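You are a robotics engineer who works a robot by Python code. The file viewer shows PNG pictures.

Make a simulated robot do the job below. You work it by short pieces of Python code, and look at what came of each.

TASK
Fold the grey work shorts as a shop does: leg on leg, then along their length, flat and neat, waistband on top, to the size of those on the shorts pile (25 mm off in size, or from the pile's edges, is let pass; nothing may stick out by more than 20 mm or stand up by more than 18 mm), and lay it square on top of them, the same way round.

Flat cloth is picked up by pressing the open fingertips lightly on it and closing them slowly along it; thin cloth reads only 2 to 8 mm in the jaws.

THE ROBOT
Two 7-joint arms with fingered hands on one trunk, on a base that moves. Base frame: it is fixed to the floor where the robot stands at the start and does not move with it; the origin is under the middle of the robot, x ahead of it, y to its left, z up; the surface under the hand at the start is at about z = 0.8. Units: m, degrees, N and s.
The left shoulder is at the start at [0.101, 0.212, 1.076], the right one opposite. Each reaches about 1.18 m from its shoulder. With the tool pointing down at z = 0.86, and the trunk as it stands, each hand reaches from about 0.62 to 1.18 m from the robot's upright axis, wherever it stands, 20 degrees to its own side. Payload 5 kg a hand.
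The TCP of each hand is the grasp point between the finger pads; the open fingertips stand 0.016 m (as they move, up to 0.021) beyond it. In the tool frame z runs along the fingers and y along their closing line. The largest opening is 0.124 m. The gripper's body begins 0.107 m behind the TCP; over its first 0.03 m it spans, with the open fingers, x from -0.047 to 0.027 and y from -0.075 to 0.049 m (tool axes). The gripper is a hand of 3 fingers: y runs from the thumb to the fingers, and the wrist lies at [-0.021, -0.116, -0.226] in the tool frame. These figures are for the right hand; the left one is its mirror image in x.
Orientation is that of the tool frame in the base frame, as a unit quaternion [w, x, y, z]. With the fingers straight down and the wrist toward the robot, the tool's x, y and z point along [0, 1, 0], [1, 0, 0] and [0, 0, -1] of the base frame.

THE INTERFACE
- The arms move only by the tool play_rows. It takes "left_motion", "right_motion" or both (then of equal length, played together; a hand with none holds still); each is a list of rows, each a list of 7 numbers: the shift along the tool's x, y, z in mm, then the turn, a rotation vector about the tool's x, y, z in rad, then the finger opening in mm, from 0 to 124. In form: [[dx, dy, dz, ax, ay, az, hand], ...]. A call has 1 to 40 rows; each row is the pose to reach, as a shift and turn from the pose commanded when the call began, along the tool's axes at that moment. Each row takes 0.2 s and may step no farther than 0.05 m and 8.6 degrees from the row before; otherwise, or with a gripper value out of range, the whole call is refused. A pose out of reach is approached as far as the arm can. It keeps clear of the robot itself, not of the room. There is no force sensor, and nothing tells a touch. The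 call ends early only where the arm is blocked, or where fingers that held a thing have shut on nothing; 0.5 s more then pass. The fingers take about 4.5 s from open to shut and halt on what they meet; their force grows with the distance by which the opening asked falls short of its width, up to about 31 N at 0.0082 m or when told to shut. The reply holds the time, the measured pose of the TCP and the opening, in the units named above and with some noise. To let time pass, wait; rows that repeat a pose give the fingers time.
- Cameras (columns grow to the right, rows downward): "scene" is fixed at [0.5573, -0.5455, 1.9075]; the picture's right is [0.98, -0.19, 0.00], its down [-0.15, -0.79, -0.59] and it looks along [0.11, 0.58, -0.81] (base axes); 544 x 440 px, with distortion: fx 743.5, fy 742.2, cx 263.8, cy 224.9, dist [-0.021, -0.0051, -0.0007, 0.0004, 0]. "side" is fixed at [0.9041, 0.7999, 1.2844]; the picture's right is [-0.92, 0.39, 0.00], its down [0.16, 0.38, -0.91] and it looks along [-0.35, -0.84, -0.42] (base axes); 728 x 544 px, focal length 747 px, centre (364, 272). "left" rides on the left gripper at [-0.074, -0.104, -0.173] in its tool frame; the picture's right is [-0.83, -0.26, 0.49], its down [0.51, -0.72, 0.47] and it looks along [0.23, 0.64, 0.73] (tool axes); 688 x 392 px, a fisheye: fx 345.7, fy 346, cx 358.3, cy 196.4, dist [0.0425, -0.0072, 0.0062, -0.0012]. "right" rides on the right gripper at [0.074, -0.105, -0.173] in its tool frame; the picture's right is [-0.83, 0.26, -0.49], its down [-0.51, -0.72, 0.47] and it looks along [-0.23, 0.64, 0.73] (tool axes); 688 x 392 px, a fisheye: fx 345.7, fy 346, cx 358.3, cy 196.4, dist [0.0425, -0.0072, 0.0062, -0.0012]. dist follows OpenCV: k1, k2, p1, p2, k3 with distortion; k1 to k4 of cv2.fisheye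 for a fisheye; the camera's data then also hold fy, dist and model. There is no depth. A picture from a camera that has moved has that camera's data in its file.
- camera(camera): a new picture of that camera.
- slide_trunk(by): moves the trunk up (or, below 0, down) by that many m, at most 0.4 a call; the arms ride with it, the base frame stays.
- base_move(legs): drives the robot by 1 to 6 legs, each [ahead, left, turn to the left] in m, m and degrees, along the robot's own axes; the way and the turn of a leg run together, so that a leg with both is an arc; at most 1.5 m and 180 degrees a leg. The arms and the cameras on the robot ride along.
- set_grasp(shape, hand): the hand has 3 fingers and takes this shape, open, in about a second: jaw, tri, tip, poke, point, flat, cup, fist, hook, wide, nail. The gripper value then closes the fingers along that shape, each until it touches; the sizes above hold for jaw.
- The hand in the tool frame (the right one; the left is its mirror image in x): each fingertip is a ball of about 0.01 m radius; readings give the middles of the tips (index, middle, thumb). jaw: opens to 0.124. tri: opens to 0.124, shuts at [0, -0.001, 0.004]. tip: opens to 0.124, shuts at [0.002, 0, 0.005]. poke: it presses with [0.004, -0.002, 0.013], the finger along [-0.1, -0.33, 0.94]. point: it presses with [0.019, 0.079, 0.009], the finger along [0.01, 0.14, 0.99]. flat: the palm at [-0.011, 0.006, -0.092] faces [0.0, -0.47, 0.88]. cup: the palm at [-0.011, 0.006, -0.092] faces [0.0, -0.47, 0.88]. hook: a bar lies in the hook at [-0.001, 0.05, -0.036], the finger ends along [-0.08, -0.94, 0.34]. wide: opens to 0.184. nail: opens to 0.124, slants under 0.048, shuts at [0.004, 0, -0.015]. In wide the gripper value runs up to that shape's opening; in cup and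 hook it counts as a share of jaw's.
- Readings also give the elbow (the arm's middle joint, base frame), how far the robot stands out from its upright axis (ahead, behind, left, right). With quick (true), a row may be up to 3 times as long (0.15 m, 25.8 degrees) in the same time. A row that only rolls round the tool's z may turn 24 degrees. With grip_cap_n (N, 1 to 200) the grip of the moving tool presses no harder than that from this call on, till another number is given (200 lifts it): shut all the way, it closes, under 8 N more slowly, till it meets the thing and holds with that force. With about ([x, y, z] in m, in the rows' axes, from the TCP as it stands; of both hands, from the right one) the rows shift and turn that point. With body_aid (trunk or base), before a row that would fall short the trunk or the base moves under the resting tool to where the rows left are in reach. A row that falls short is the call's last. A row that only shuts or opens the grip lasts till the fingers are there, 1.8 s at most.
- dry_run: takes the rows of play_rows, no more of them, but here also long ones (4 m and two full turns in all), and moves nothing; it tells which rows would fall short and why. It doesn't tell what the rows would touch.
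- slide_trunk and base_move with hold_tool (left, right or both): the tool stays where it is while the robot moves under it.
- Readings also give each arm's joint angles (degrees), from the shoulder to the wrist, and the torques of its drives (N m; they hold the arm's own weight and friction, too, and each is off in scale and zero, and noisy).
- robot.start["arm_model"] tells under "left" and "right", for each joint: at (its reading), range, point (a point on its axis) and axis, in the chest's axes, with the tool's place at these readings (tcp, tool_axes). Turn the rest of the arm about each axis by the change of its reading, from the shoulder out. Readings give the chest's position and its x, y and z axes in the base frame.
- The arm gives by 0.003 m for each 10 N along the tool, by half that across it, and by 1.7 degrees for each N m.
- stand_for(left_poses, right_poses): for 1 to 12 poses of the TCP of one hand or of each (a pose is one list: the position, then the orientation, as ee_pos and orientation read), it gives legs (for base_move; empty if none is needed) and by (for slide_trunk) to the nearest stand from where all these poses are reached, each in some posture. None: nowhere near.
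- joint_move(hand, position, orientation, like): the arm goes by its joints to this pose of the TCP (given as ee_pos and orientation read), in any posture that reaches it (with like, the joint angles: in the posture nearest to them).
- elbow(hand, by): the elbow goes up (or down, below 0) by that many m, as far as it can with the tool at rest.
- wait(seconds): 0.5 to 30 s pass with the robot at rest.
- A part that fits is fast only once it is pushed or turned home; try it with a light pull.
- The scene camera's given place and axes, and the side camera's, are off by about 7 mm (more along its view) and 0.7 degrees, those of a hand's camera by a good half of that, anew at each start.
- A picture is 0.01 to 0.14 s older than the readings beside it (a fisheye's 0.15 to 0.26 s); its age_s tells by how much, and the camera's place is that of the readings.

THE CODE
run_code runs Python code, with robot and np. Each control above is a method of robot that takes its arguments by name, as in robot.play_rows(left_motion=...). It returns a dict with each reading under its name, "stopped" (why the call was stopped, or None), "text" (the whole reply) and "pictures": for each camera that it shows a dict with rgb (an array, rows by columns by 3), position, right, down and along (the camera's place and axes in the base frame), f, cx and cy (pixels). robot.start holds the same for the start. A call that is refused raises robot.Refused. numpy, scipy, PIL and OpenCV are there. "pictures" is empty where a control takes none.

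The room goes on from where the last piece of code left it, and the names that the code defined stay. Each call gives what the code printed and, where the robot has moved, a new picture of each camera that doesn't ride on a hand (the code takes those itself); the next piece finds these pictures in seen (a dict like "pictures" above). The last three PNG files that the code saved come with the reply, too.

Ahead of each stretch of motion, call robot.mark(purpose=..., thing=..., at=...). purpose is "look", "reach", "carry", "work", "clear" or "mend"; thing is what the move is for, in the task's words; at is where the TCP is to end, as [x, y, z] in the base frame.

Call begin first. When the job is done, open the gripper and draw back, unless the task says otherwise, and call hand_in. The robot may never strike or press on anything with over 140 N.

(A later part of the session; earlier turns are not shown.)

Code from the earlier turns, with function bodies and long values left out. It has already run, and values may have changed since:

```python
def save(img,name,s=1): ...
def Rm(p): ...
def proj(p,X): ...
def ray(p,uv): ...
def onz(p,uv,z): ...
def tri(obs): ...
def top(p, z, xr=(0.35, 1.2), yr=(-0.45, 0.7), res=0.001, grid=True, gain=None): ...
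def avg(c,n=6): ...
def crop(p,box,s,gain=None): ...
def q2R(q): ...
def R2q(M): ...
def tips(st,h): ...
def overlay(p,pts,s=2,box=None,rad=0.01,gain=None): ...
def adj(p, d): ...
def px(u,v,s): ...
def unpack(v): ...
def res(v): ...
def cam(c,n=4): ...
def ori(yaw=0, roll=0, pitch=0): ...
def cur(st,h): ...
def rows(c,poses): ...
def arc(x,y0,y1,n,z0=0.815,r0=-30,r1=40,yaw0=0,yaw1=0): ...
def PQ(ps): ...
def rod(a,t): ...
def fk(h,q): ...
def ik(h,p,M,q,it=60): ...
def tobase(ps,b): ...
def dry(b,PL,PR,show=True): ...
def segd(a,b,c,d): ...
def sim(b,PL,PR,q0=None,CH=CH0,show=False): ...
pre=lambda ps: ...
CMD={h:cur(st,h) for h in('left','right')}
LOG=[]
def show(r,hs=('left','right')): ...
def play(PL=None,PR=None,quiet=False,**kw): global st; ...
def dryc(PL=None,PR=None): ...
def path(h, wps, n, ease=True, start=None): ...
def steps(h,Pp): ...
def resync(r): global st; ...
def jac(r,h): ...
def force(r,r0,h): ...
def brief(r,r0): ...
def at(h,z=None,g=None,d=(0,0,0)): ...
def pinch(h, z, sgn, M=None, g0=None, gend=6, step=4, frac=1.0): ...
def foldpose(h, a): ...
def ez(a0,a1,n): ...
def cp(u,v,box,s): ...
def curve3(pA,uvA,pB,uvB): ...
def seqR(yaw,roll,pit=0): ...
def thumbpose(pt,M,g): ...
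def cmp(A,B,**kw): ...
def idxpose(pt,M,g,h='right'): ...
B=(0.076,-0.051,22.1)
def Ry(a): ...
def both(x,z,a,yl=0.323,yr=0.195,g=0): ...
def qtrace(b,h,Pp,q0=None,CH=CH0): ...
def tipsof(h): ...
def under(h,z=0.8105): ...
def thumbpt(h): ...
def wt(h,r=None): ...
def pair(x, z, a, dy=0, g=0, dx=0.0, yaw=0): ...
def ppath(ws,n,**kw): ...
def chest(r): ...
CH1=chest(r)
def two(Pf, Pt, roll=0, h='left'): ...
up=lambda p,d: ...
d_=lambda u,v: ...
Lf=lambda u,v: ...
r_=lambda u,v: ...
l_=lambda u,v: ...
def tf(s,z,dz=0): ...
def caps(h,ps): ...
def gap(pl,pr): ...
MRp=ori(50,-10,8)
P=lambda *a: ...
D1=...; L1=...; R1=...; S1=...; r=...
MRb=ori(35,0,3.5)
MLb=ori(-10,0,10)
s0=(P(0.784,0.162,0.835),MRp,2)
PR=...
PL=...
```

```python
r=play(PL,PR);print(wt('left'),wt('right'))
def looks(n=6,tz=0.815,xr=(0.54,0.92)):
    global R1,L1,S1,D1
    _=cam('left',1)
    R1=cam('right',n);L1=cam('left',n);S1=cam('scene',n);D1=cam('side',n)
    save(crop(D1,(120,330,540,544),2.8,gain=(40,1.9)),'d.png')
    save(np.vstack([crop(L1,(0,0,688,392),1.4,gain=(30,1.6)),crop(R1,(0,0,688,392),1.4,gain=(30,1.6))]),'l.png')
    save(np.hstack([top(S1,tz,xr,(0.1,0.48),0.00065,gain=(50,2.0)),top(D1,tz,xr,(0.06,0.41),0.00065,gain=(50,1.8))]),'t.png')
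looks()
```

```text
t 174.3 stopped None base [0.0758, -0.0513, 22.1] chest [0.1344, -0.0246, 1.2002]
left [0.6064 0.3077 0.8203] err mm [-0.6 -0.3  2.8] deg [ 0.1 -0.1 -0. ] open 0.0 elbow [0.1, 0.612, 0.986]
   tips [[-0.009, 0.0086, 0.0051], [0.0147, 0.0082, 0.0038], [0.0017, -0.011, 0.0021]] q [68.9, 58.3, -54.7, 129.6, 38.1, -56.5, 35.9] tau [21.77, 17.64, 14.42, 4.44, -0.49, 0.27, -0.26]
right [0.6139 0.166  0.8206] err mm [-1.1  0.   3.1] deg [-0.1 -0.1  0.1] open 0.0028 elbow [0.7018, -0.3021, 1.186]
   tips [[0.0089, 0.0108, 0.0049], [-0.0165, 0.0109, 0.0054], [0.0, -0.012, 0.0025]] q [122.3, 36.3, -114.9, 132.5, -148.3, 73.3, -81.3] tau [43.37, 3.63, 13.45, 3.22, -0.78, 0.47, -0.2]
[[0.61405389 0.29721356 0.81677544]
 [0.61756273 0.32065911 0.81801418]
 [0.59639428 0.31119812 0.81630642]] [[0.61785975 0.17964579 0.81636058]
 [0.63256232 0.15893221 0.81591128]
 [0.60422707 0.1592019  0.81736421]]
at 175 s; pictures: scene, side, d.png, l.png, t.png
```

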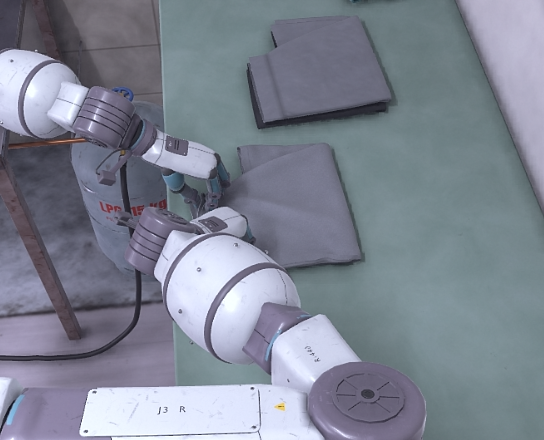

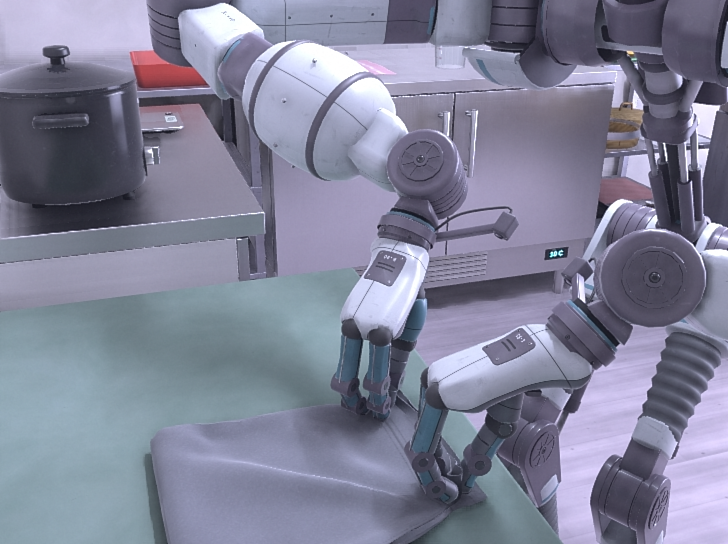

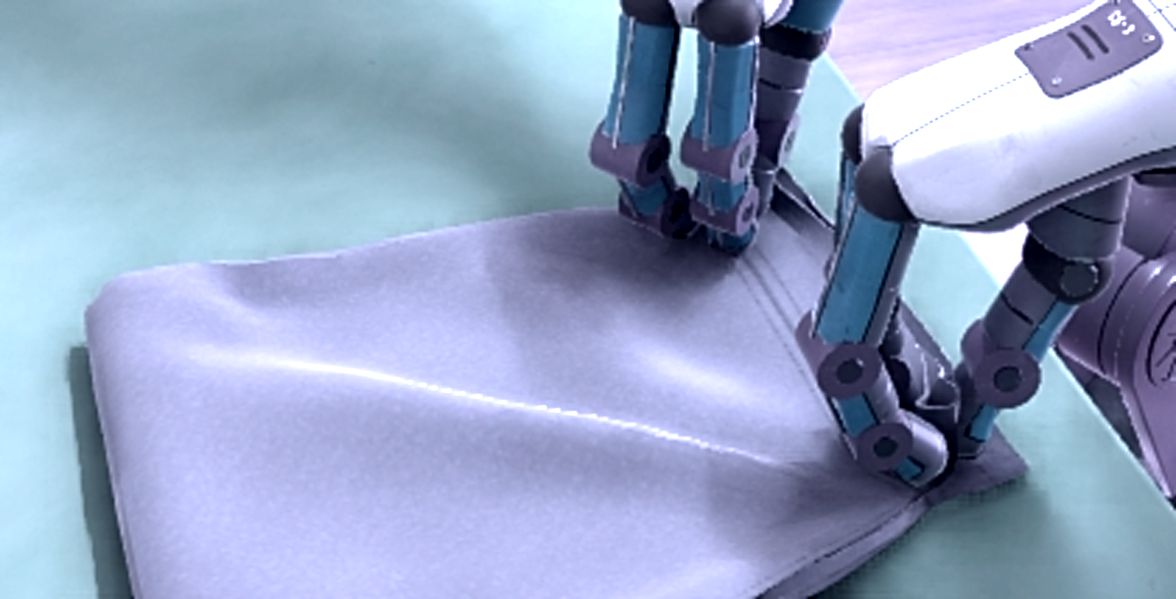

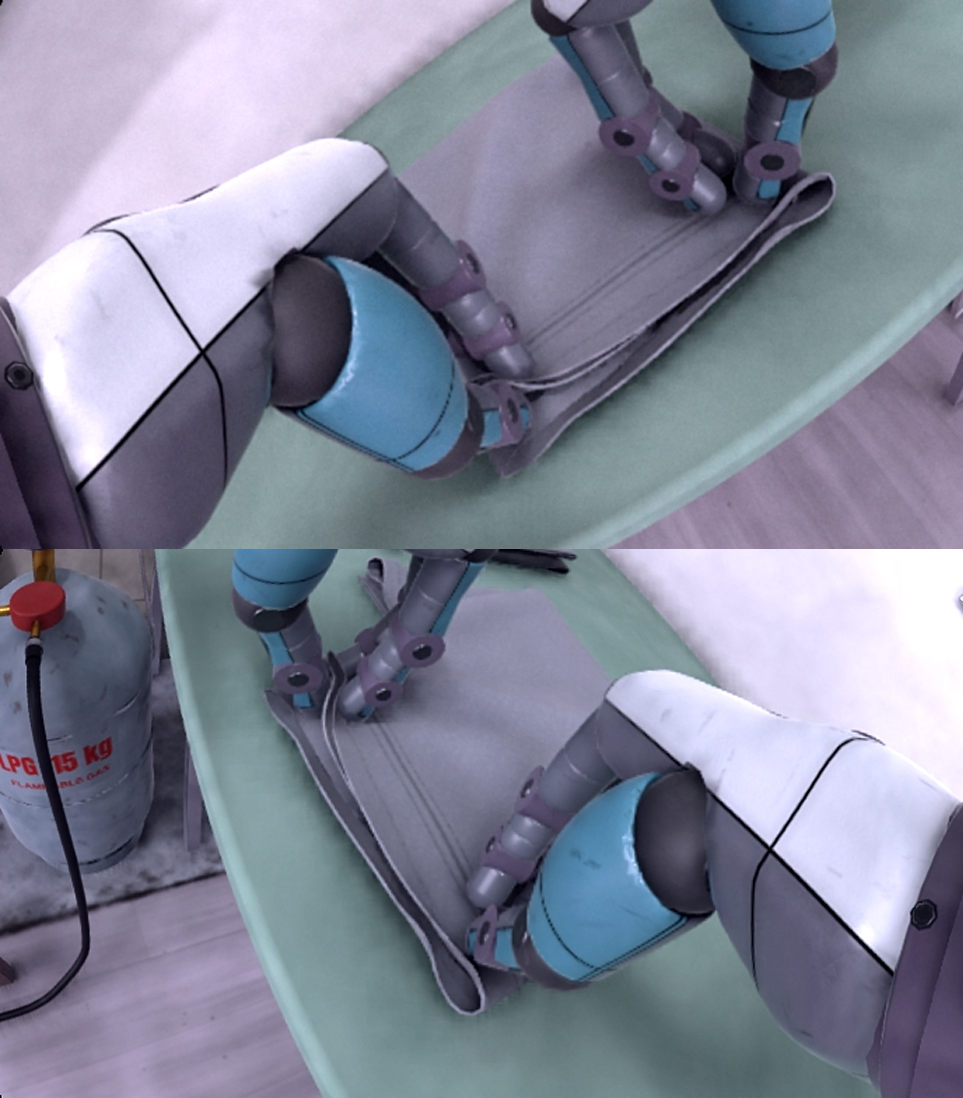

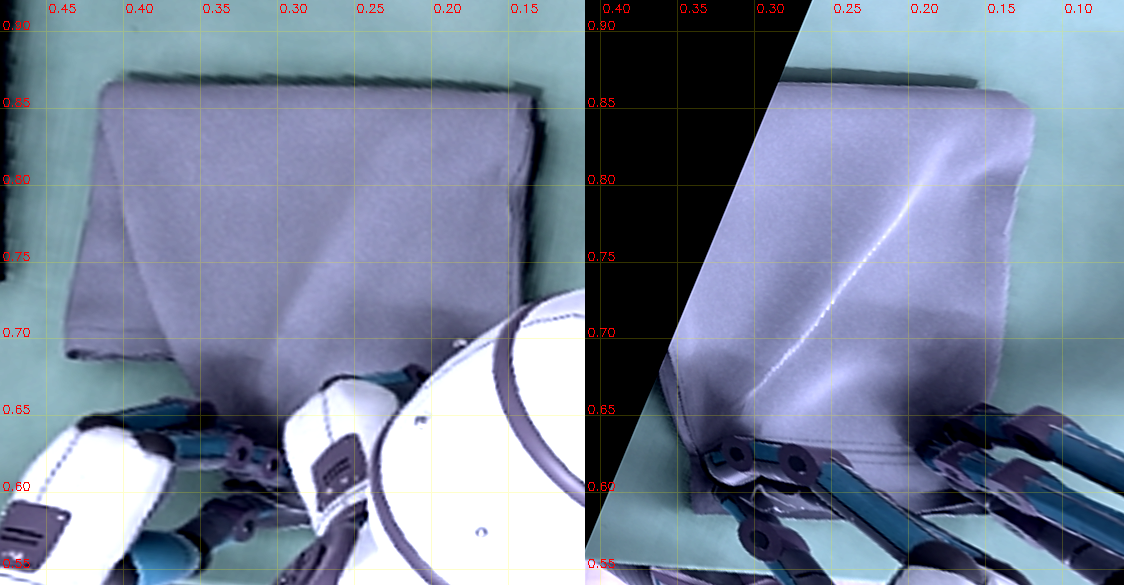

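```python
ds=(0.002,0.006,0.011,0.016,0.020,0.023)
PL=[at('left',d=(d,-0.15*d,0)) for d in ds];PR=[at('right',d=(d,-0.15*d,0)) for d in ds]
r=play(PL,PR);looks()
```

```text
t 176.6 stopped None base [0.0759, -0.0513, 22.1] chest [0.1343, -0.0243, 1.2001]
left [0.628  0.3038 0.8201] err mm [-2.  -0.7  2.6] deg [-0.   0.1 -0. ] open 0.0 elbow [0.122, 0.605, 0.976]
   tips [[-0.0088, 0.0069, 0.0053], [0.0153, 0.0069, 0.0033], [0.0009, -0.012, 0.0027]] q [70.4, 55.4, -55.0, 127.0, 38.8, -57.8, 34.8] tau [24.59, 15.4, 15.41, 4.52, -0.74, 0.97, -0.17]
right [0.6375 0.1631 0.8204] err mm [-0.5  0.5  2.9] deg [-0.1 -0.1  0.1] open 0.0037 elbow [0.6991, -0.315, 1.19]
   tips [[0.0089, 0.0108, 0.0049], [-0.0165, 0.0109, 0.0054], [-0.0004, -0.0126, 0.0029]] q [122.8, 37.9, -114.9, 130.5, -147.5, 70.4, -83.7] tau [45.06, 3.69, 13.35, 2.04, -1.14, 0.7, -0.14]
at 177 s; pictures: scene, side, d.png, l.png, t.png
```

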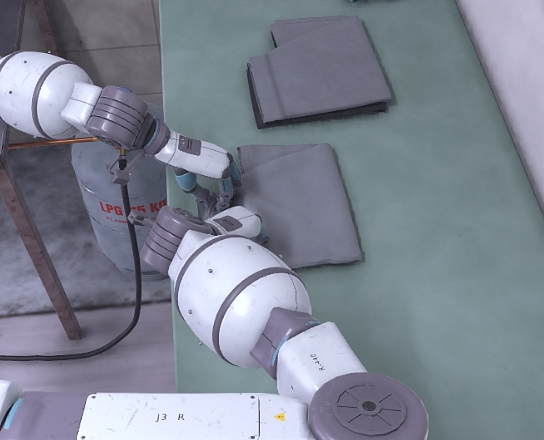

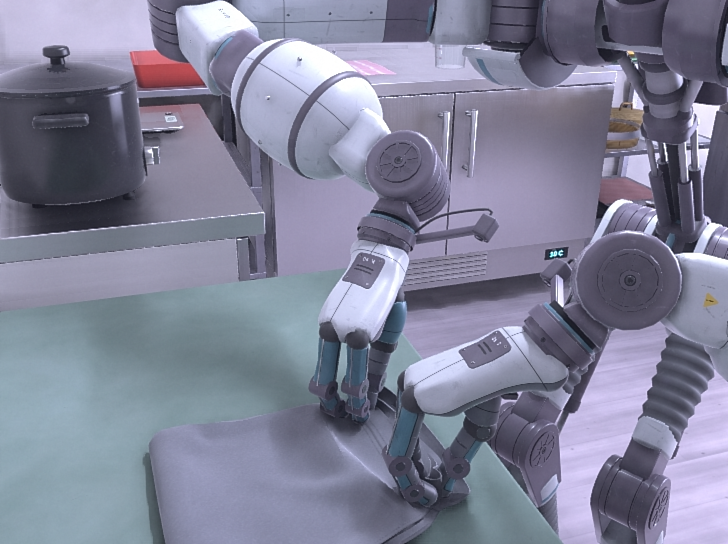

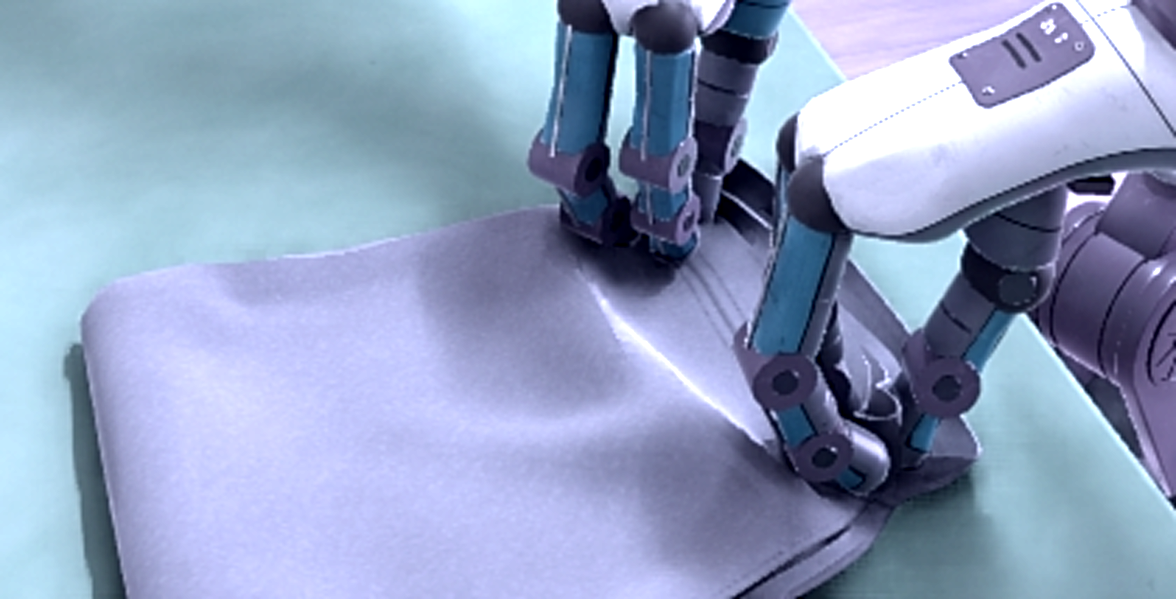

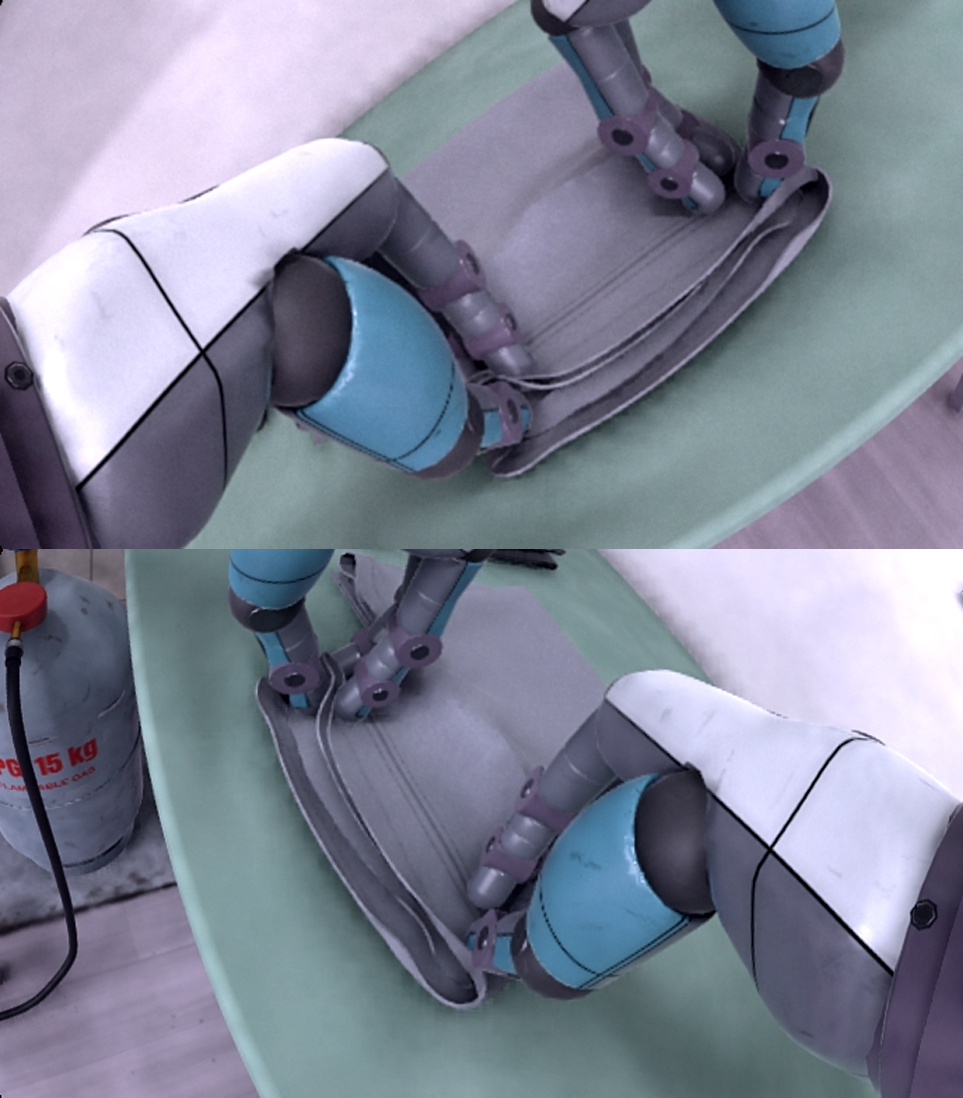

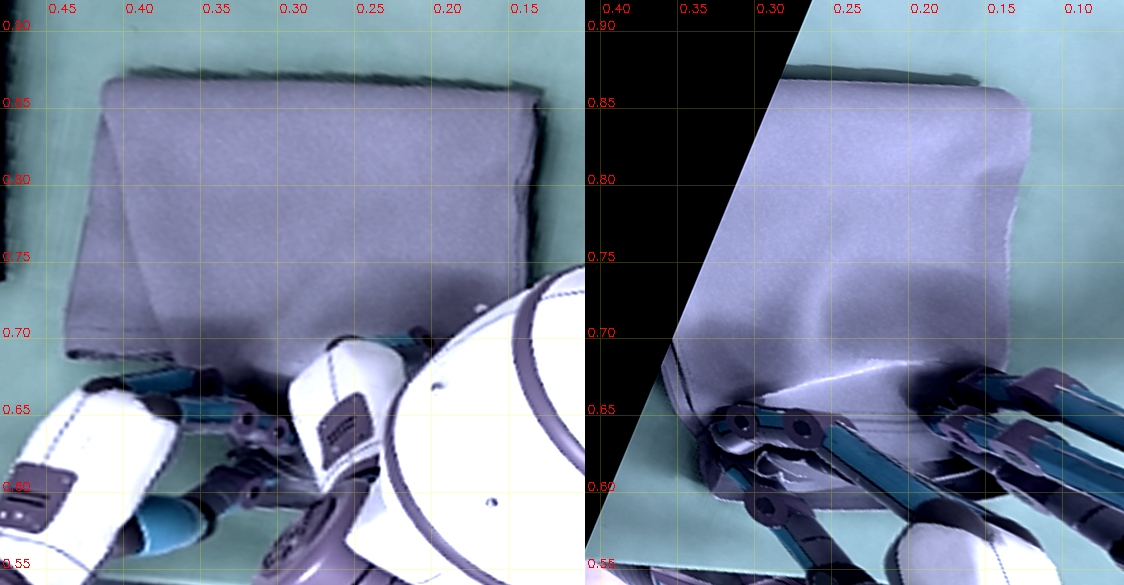

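```python
p_,M_=CMD['right'];Tt=p_+M_@[0,-0.0115,0.0032];print(Tt)
PR=[]
for i,s in enumerate(np.linspace(0.032,0.138,16)):
    a=np.radians(35-5*i/15);Pf=Tt+s*np.array([np.cos(a),np.sin(a),0]);Pf[2]=min(0.8155+0.0015*i,0.8195)
    PR.append(two(Pf,Tt))
print([round(p[2]) for p in PR],min(gap(at('left'),b) for b in PR),steps('right',PR))
if dryc(None,PR):
    r=play(None,PR);print(wt('right'));looks()
```

```text
[0.62875735 0.15607823 0.81360391]
[11, 18, 25, 33, 40, 47, 54, 61, 68, 75, 82, 89, 96, 103, 110, 117] (np.float64(0.04693132763982588), 11, 11) (np.float64(0.004), np.float64(2.6))
dry: every row is in reach
t 180.9 stopped None base [0.0759, -0.0513, 22.1] chest [0.1344, -0.0246, 1.1992]
left [0.6281 0.3037 0.8202] err mm [-1.9 -0.8  2.7] deg [-0.   0.1 -0. ] open 0.0 elbow [0.122, 0.605, 0.9751]
   tips [[-0.0088, 0.0069, 0.0053], [0.0153, 0.0069, 0.0033], [0.0009, -0.012, 0.0027]] q [70.5, 55.4, -55.0, 127.1, 38.8, -57.9, 34.9] tau [24.54, 15.56, 15.26, 4.61, -0.59, 0.98, -0.2]
right [0.6879 0.1911 0.8225] err mm [-0.4  0.6  2. ] deg [ 0.2 -0.1  0.1] open 0.1134 elbow [0.703, -0.292, 1.1918]
   tips [[0.0082, 0.0639, 0.005], [-0.0151, 0.075, 0.0039], [0.0014, -0.0726, 0.0004]] q [123.2, 35.2, -113.1, 122.8, -143.2, 69.3, -84.0] tau [47.03, 2.58, 16.37, 1.53, -1.2, 0.39, 0.04]
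[[0.73922373 0.23033561 0.82112471]
 [0.76044584 0.21570156 0.82279103]
 [0.62450256 0.15597804 0.81801753]]
at 181 s; pictures: scene, side, d.png, l.png, t.png
```

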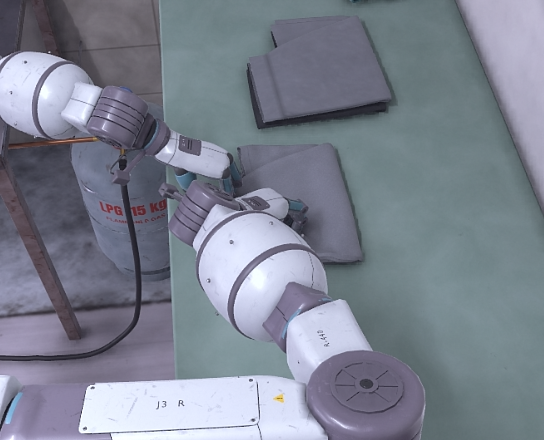

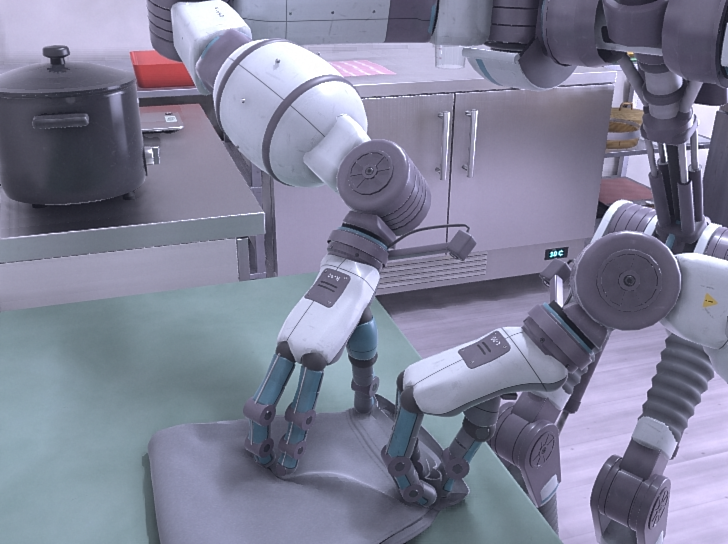

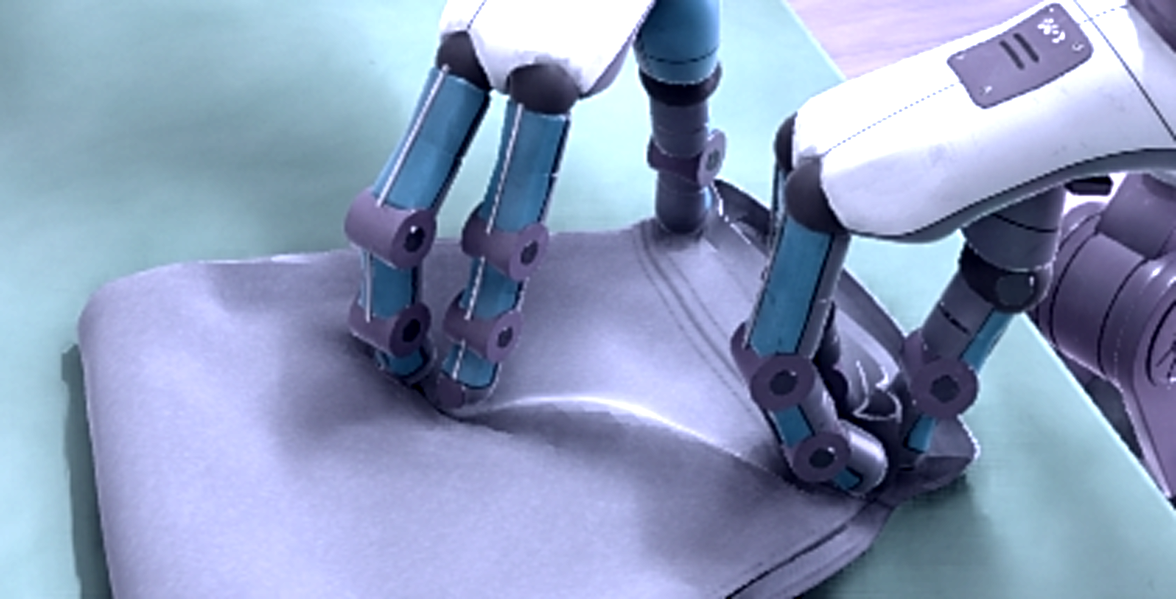

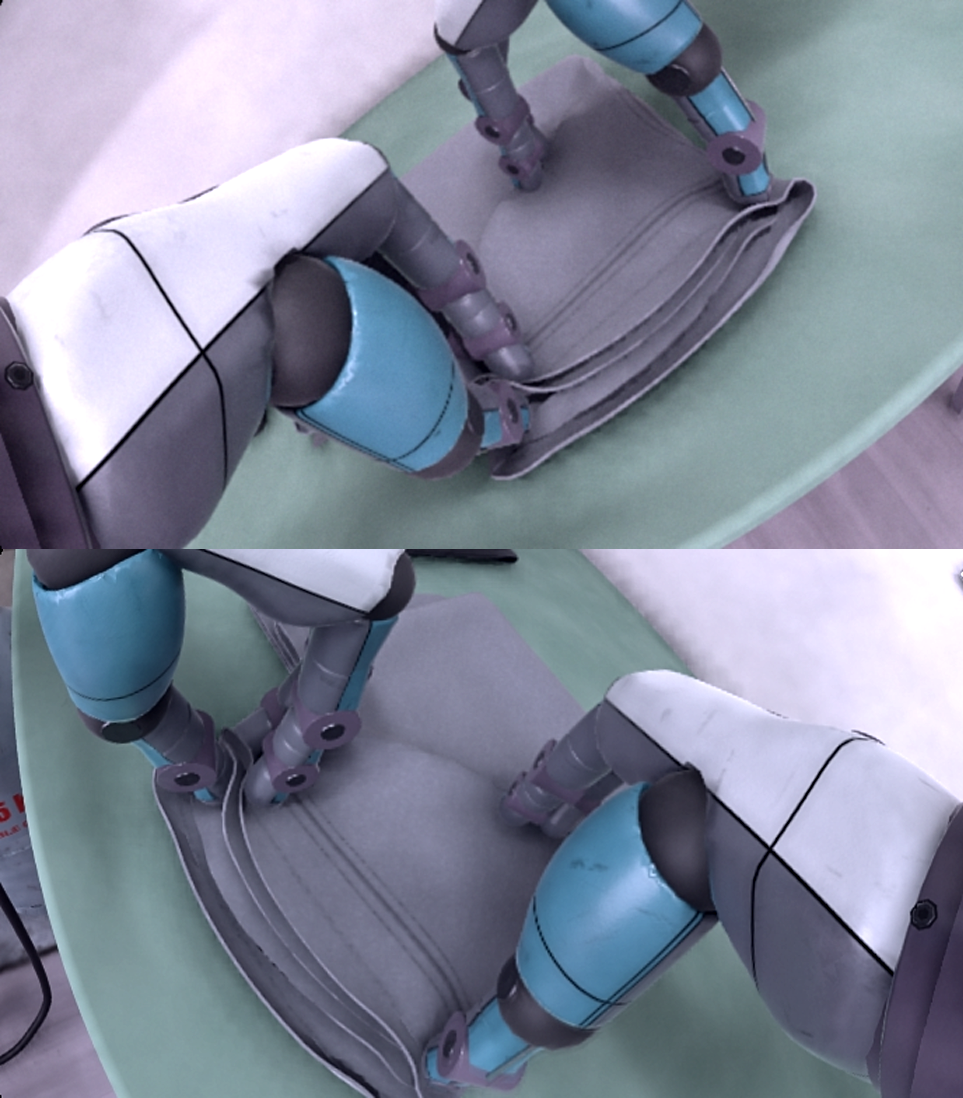

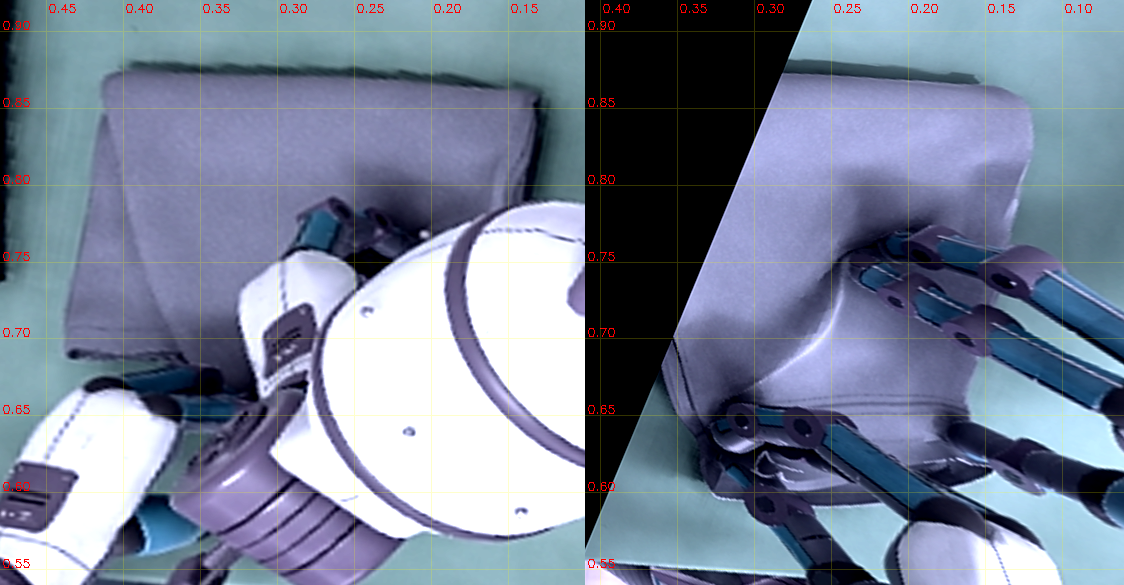

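```python
robot.mark(purpose='clear',thing='waistband of the grey work shorts',at=[0.72,0.38,0.92])
pl,Ml=CMD['left']
PL=[(pl+[0,0,0.007],Ml,0),(pl+[-0.003,0.001,0.014],Ml,0),(pl+[-0.008,0.002,0.016],Ml,12),(pl+[-0.016,0.003,0.016],Ml,22),(pl+[-0.027,0.004,0.017],Ry(-3)@Ml,24),(pl+[-0.039,0.006,0.022],Ry(-5)@Ml,26)]
PL+=path('left',[(P(0.585,0.315,0.865),ori(-10,2,4),30),(P(0.63,0.34,0.91),ori(-8,5,3),40),(P(0.74,0.375,0.92),ori(-5,8,2),52)],10,start=PL[-1])
pr,Mr=CMD['right']
PR=[(pr+[0,0,d],Mr,117) for d in (0.006,0.016,0.03)]
PR+=path('right',[(P(0.70,0.17,0.89),ori(28,-2,4),100),(P(0.78,0.11,0.92),ori(18,-6,3),70),(P(0.86,0.08,0.925),ori(10,-8,2),55)],13,start=PR[-1])
print(min(gap(a,b) for a,b in zip(PL,PR)),steps('left',PL),steps('right',PR),sim(B,PL,PR,CH=CH1))
qtrace(B,'left',PL[3:9],CH=CH1)
if dryc(PL,PR):
    r=play(PL,PR);looks()
```

```text
(np.float64(0.049908480171006464), 11, 11) (np.float64(0.03), np.float64(3.0)) (np.float64(0.027), np.float64(2.5)) Lerr 0.000 Lmarg 12 Rerr 0.000 Rmarg 17 dist 0.09
[0.61 0.31 0.83] e0.000 [ 71.  58. -55. 130.  40. -58.  36.] elb [0.11 0.61 0.99] wr [0.47 0.36 1.04]
[0.6  0.31 0.83] e0.000 [ 74.  59. -57. 130.  43. -60.  36.] elb [0.11 0.62 1.  ] wr [0.47 0.36 1.04]
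[0.59 0.31 0.84] e0.000 [ 76.  60. -58. 131.  46. -61.  36.] elb [0.11 0.62 1.01] wr [0.46 0.36 1.05]
[0.59 0.31 0.85] e0.000 [ 78.  61. -59. 131.  48. -61.  37.] elb [0.11 0.63 1.03] wr [0.46 0.36 1.07]
[0.59 0.32 0.87] e0.000 [ 80.  62. -59. 132.  51. -62.  37.] elb [0.11 0.63 1.04] wr [0.46 0.37 1.08]
[0.59 0.32 0.89] e0.000 [ 84.  62. -60. 130.  55. -62.  36.] elb [0.12 0.64 1.05] wr [0.47 0.38 1.1 ]
dry: every row is in reach
t 185.8 stopped None base [0.0759, -0.0513, 22.1] chest [0.135, -0.0244, 1.1999]
left [0.7396 0.3745 0.9202] err mm [-0.4 -0.5  0.2] deg [-0.   0.2 -0.1] open 0.0508 elbow [0.227, 0.5989, 1.018]
   tips [[-0.0085, 0.0357, 0.0046], [0.015, 0.0343, 0.0052], [0.0002, -0.0367, 0.0031]] q [87.3, 47.3, -52.0, 106.3, 63.4, -68.3, 25.0] tau [36.99, 12.09, 19.23, 4.07, -0.18, 1.32, -0.17]
right [0.8598 0.0806 0.9274] err mm [-0.2  0.6  2.4] deg [ 0.1 -0.1 -0.1] open 0.0557 elbow [0.6632, -0.4161, 1.237]
   tips [[0.0078, 0.037, 0.0048], [-0.0148, 0.0371, 0.0048], [0.0, -0.0384, 0.0027]] q [131.0, 50.6, -108.8, 113.6, -128.0, 63.9, -89.8] tau [47.56, 0.48, 16.82, 0.28, -0.66, 0.26, -0.25]
at 186 s; pictures: scene, side, d.png, l.png, t.png
```

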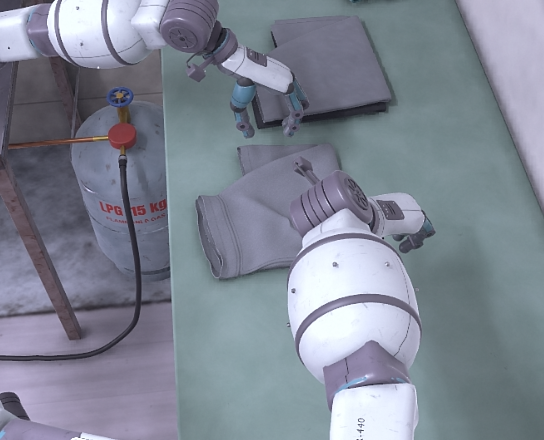

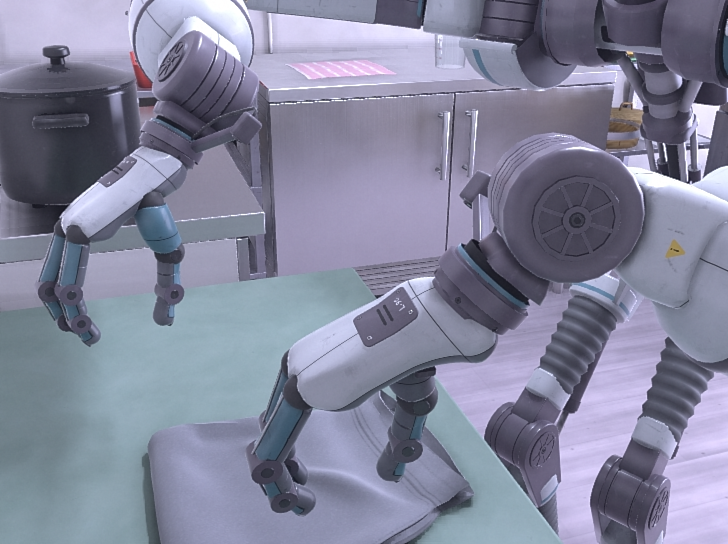

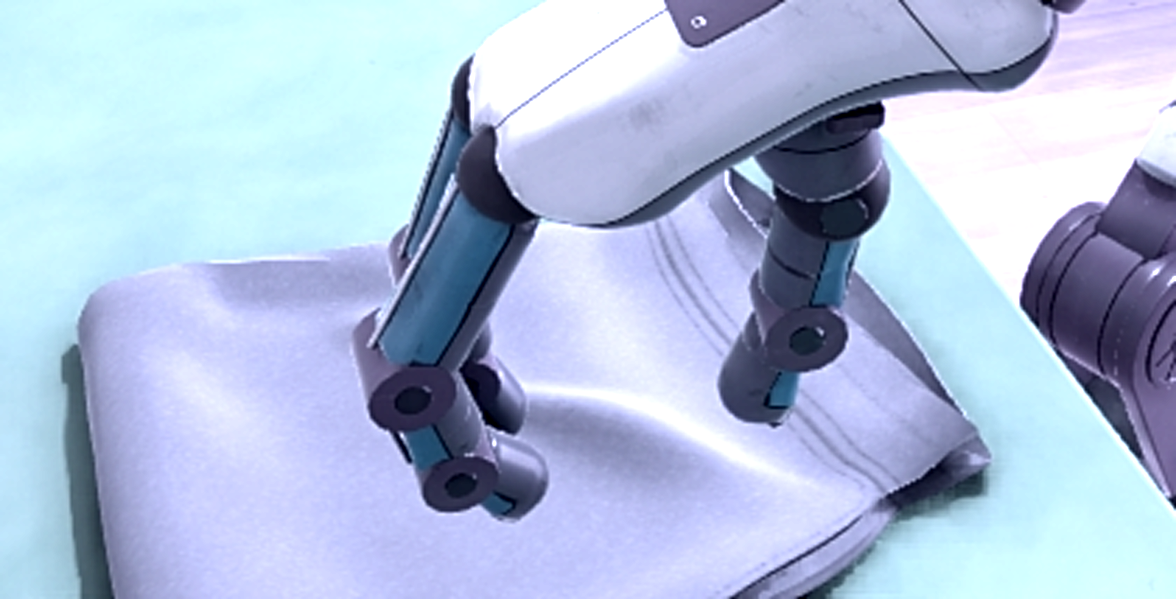

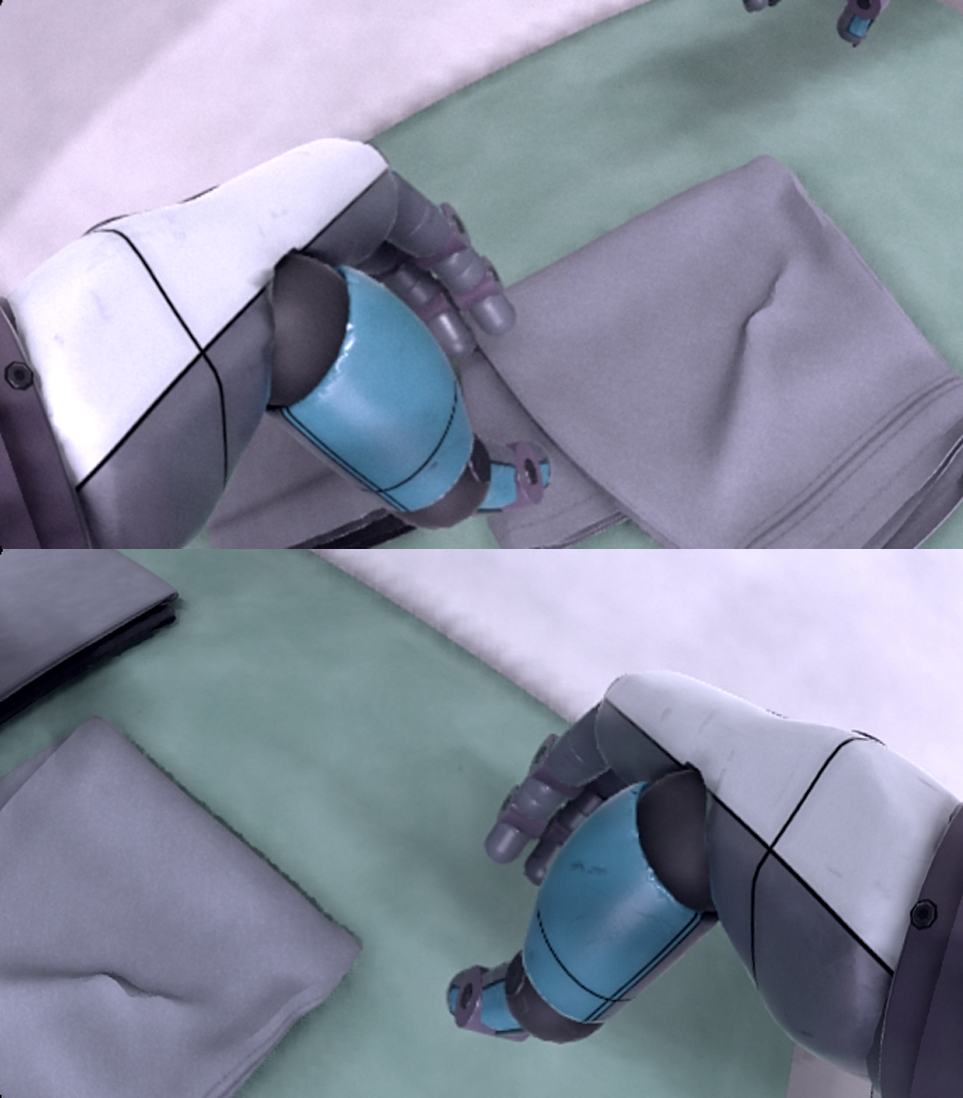

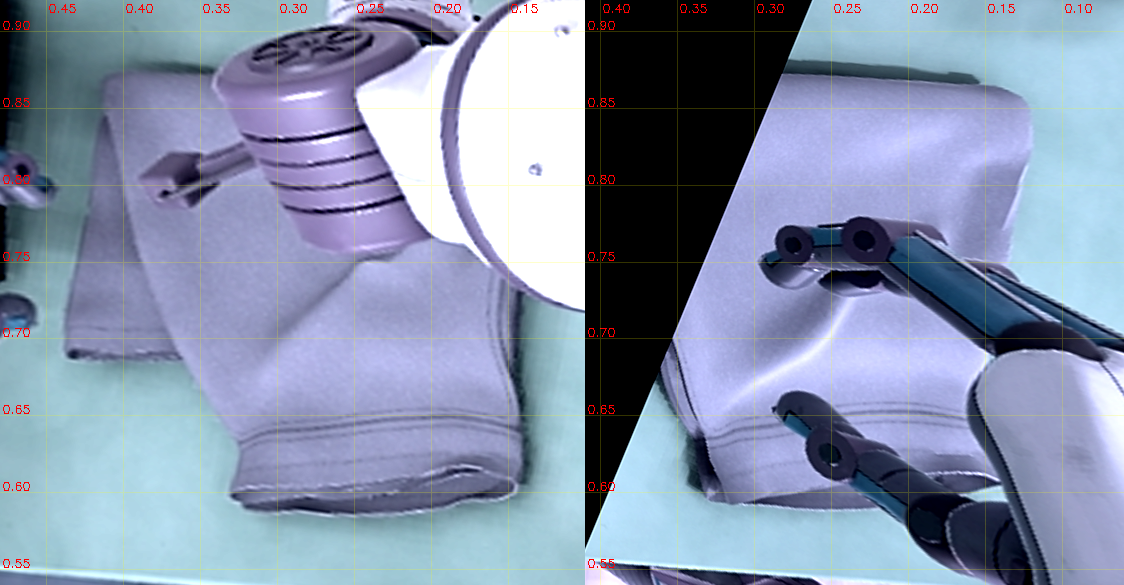

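```python
R1=cam('right',8);L1=cam('left',8)
Lf=lambda u,v:px(u,v,1.4);Rf=lambda u,v:px(u,v-549,1.4)
for z in (0.81,0.82):
    print(z,'R',[onz(R1,Rf(*p),z)[0].round(3) for p in [(100,716),(170,772),(260,852),(360,942)]])
    print(z,'L',[onz(L1,Lf(*p),z)[0].round(3) for p in [(515,285),(640,218),(765,155)]])
    print(z,'D',[onz(D1,cp(u,v,(120,330),2.8),z)[0].round(3) for u,v in [(80,320),(95,450),(112,595)]])
print('right end',tri([(R1,Rf(361,945)),(L1,Lf(768,155))]))
print('pleat',tri([(R1,Rf(105,975)),(L1,Lf(750,320))]),tri([(R1,Rf(140,995)),(L1,Lf(775,290))]))
save(np.hstack([top(R1,0.815,(0.66,0.92),(0.1,0.46),0.0006,gain=(35,2.0)),top(L1,0.815,(0.66,0.92),(0.1,0.46),0.0006,gain=(35,2.2))]),'t.png')
```

```text
0.81 R [array([0.873, 0.414, 0.81 ]), array([0.876, 0.324, 0.81 ]), array([0.871, 0.226, 0.81 ]), array([0.861, 0.135, 0.81 ])]
0.81 L [array([0.877, 0.357, 0.81 ]), array([0.872, 0.247, 0.81 ]), array([0.862, 0.128, 0.81 ])]
0.81 D [array([0.863, 0.134, 0.81 ]), array([0.868, 0.207, 0.81 ]), array([0.873, 0.275, 0.81 ])]
0.82 R [array([0.869, 0.404, 0.82 ]), array([0.872, 0.316, 0.82 ]), array([0.867, 0.222, 0.82 ]), array([0.857, 0.134, 0.82 ])]
0.82 L [array([0.868, 0.356, 0.82 ]), array([0.864, 0.25 , 0.82 ]), array([0.854, 0.136, 0.82 ])]
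0.82 D [array([0.863, 0.147, 0.82 ]), array([0.868, 0.219, 0.82 ]), array([0.873, 0.286, 0.82 ])]
right end (array([0.85557465, 0.13226526, 0.81787802]), [array([-0.2,  1.1]), array([-0.8, -0.5])])
pleat (array([0.74483673, 0.23862828, 0.82558573]), [array([ 0.2, -0.9]), array([0.7, 0.4])]) (array([0.75066546, 0.21413071, 0.82836927]), [array([ 0.3, -1.6]), array([1.2, 0.6])])
at 186 s; pictures: t.png
```

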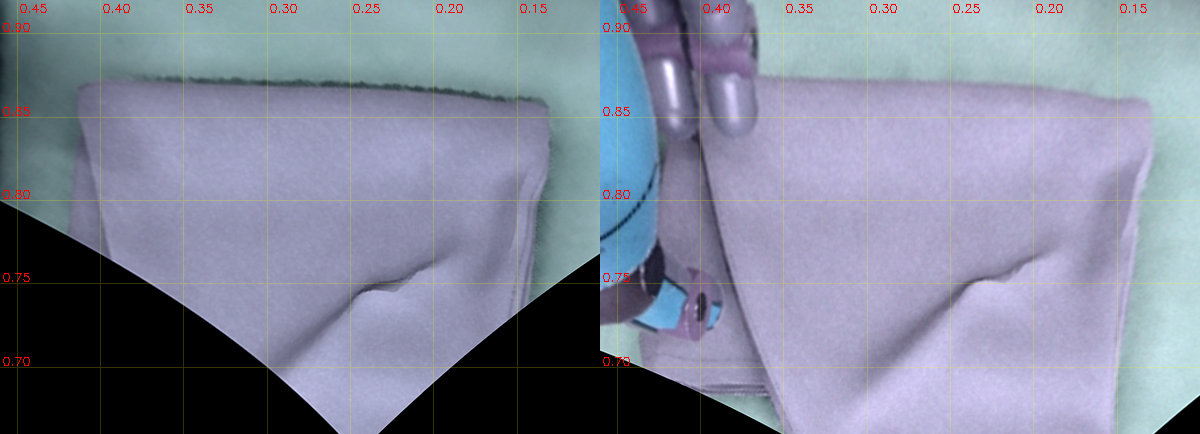

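```python
TLn=P(0.813,0.368,0.8178);TRn=P(0.806,0.180,0.8178)
def nose(s,z,dz=0,dx=0):
    return (two(TLn+[s+dx,0,z-TLn[2]+dz],TLn+[dx,0,dz],roll=7),two(TRn+[s+dx,0,z-TRn[2]+dz],TRn+[dx,0,dz],roll=-7))
l0,r0_=nose(0.081,0.8105)
robot.mark(purpose='reach',thing='folded grey work shorts (at the fold)',at=[round(float(a),3) for a in l0[0]])
PL=path('left',[up(l0,0.06),up(l0,0.014)],8)+[up(l0,0.005),l0]
PR=path('right',[up(r0_,0.06),up(r0_,0.014)],8)+[up(r0_,0.005),r0_]
print(l0[0],l0[2],min(gap(a,b) for a,b in zip(PL,PR)),steps('left',PL),steps('right',PR),sim(B,PL,PR,CH=CH1))
def looks2(n=5):
    global R1,L1,S1,D1
    _=cam('left',1)
    R1=cam('right',n);L1=cam('left',n);S1=cam('scene',n);D1=cam('side',n)
    save(crop(L1,(230,40,688,392),2.3,gain=(30,2.0)),'l.png');save(crop(R1,(0,40,458,392),2.3,gain=(30,1.8)),'r.png')
    save(crop(D1,(40,330,460,544),2.8,gain=(40,1.9)),'d.png')
if dryc(PL,PR):
    r=play(PL,PR,grip_cap_n=12);print(wt('left'),wt('right'));looks2()
```

```text
[0.85378883 0.36803527 0.81808727] 60.328285362473935 (np.float64(0.045831787275340624), 11, 11) (np.float64(0.031), np.float64(1.7)) (np.float64(0.028), np.float64(2.6)) Lerr 0.000 Lmarg 41 Rerr 0.000 Rmarg 31 dist 0.09
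dry: every row is in reach
t 188.3 stopped None base [0.0759, -0.0513, 22.1] chest [0.1343, -0.0246, 1.1994]
left [0.8541 0.3677 0.8214] err mm [ 0.3 -0.3  3.3] deg [ 0.2 -0.  -0.2] open 0.06 elbow [0.3311, 0.532, 0.9932]
   tips [[-0.0089, 0.0392, 0.0047], [0.0148, 0.0395, 0.0035], [0.0003, -0.0413, 0.0029]] q [90.4, 32.5, -58.6, 83.1, 57.6, -66.3, 21.8] tau [39.52, 7.96, 15.23, 5.1, -0.06, 0.32, -0.25]
right [0.8467 0.18   0.8205] err mm [-0.1  0.   2.4] deg [-0.1 -0.1 -0. ] open 0.0598 elbow [0.7041, -0.2871, 1.1899]
   tips [[0.0079, 0.0403, 0.0056], [-0.0151, 0.0388, 0.0047], [0.0, -0.0412, 0.003]] q [122.6, 34.6, -109.6, 101.6, -128.0, 68.3, -76.4] tau [53.46, 3.28, 16.18, 0.5, -0.72, 0.44, -0.14]
[[0.89284217 0.35786617 0.81505332]
 [0.8932942  0.38153691 0.81340658]
 [0.81269935 0.36811968 0.82138772]] [[0.88651387 0.18885184 0.81312702]
 [0.88508148 0.1658978  0.81136054]
 [0.80539114 0.18001336 0.8203661 ]]
at 188 s; pictures: scene, side, l.png, r.png, d.png
```

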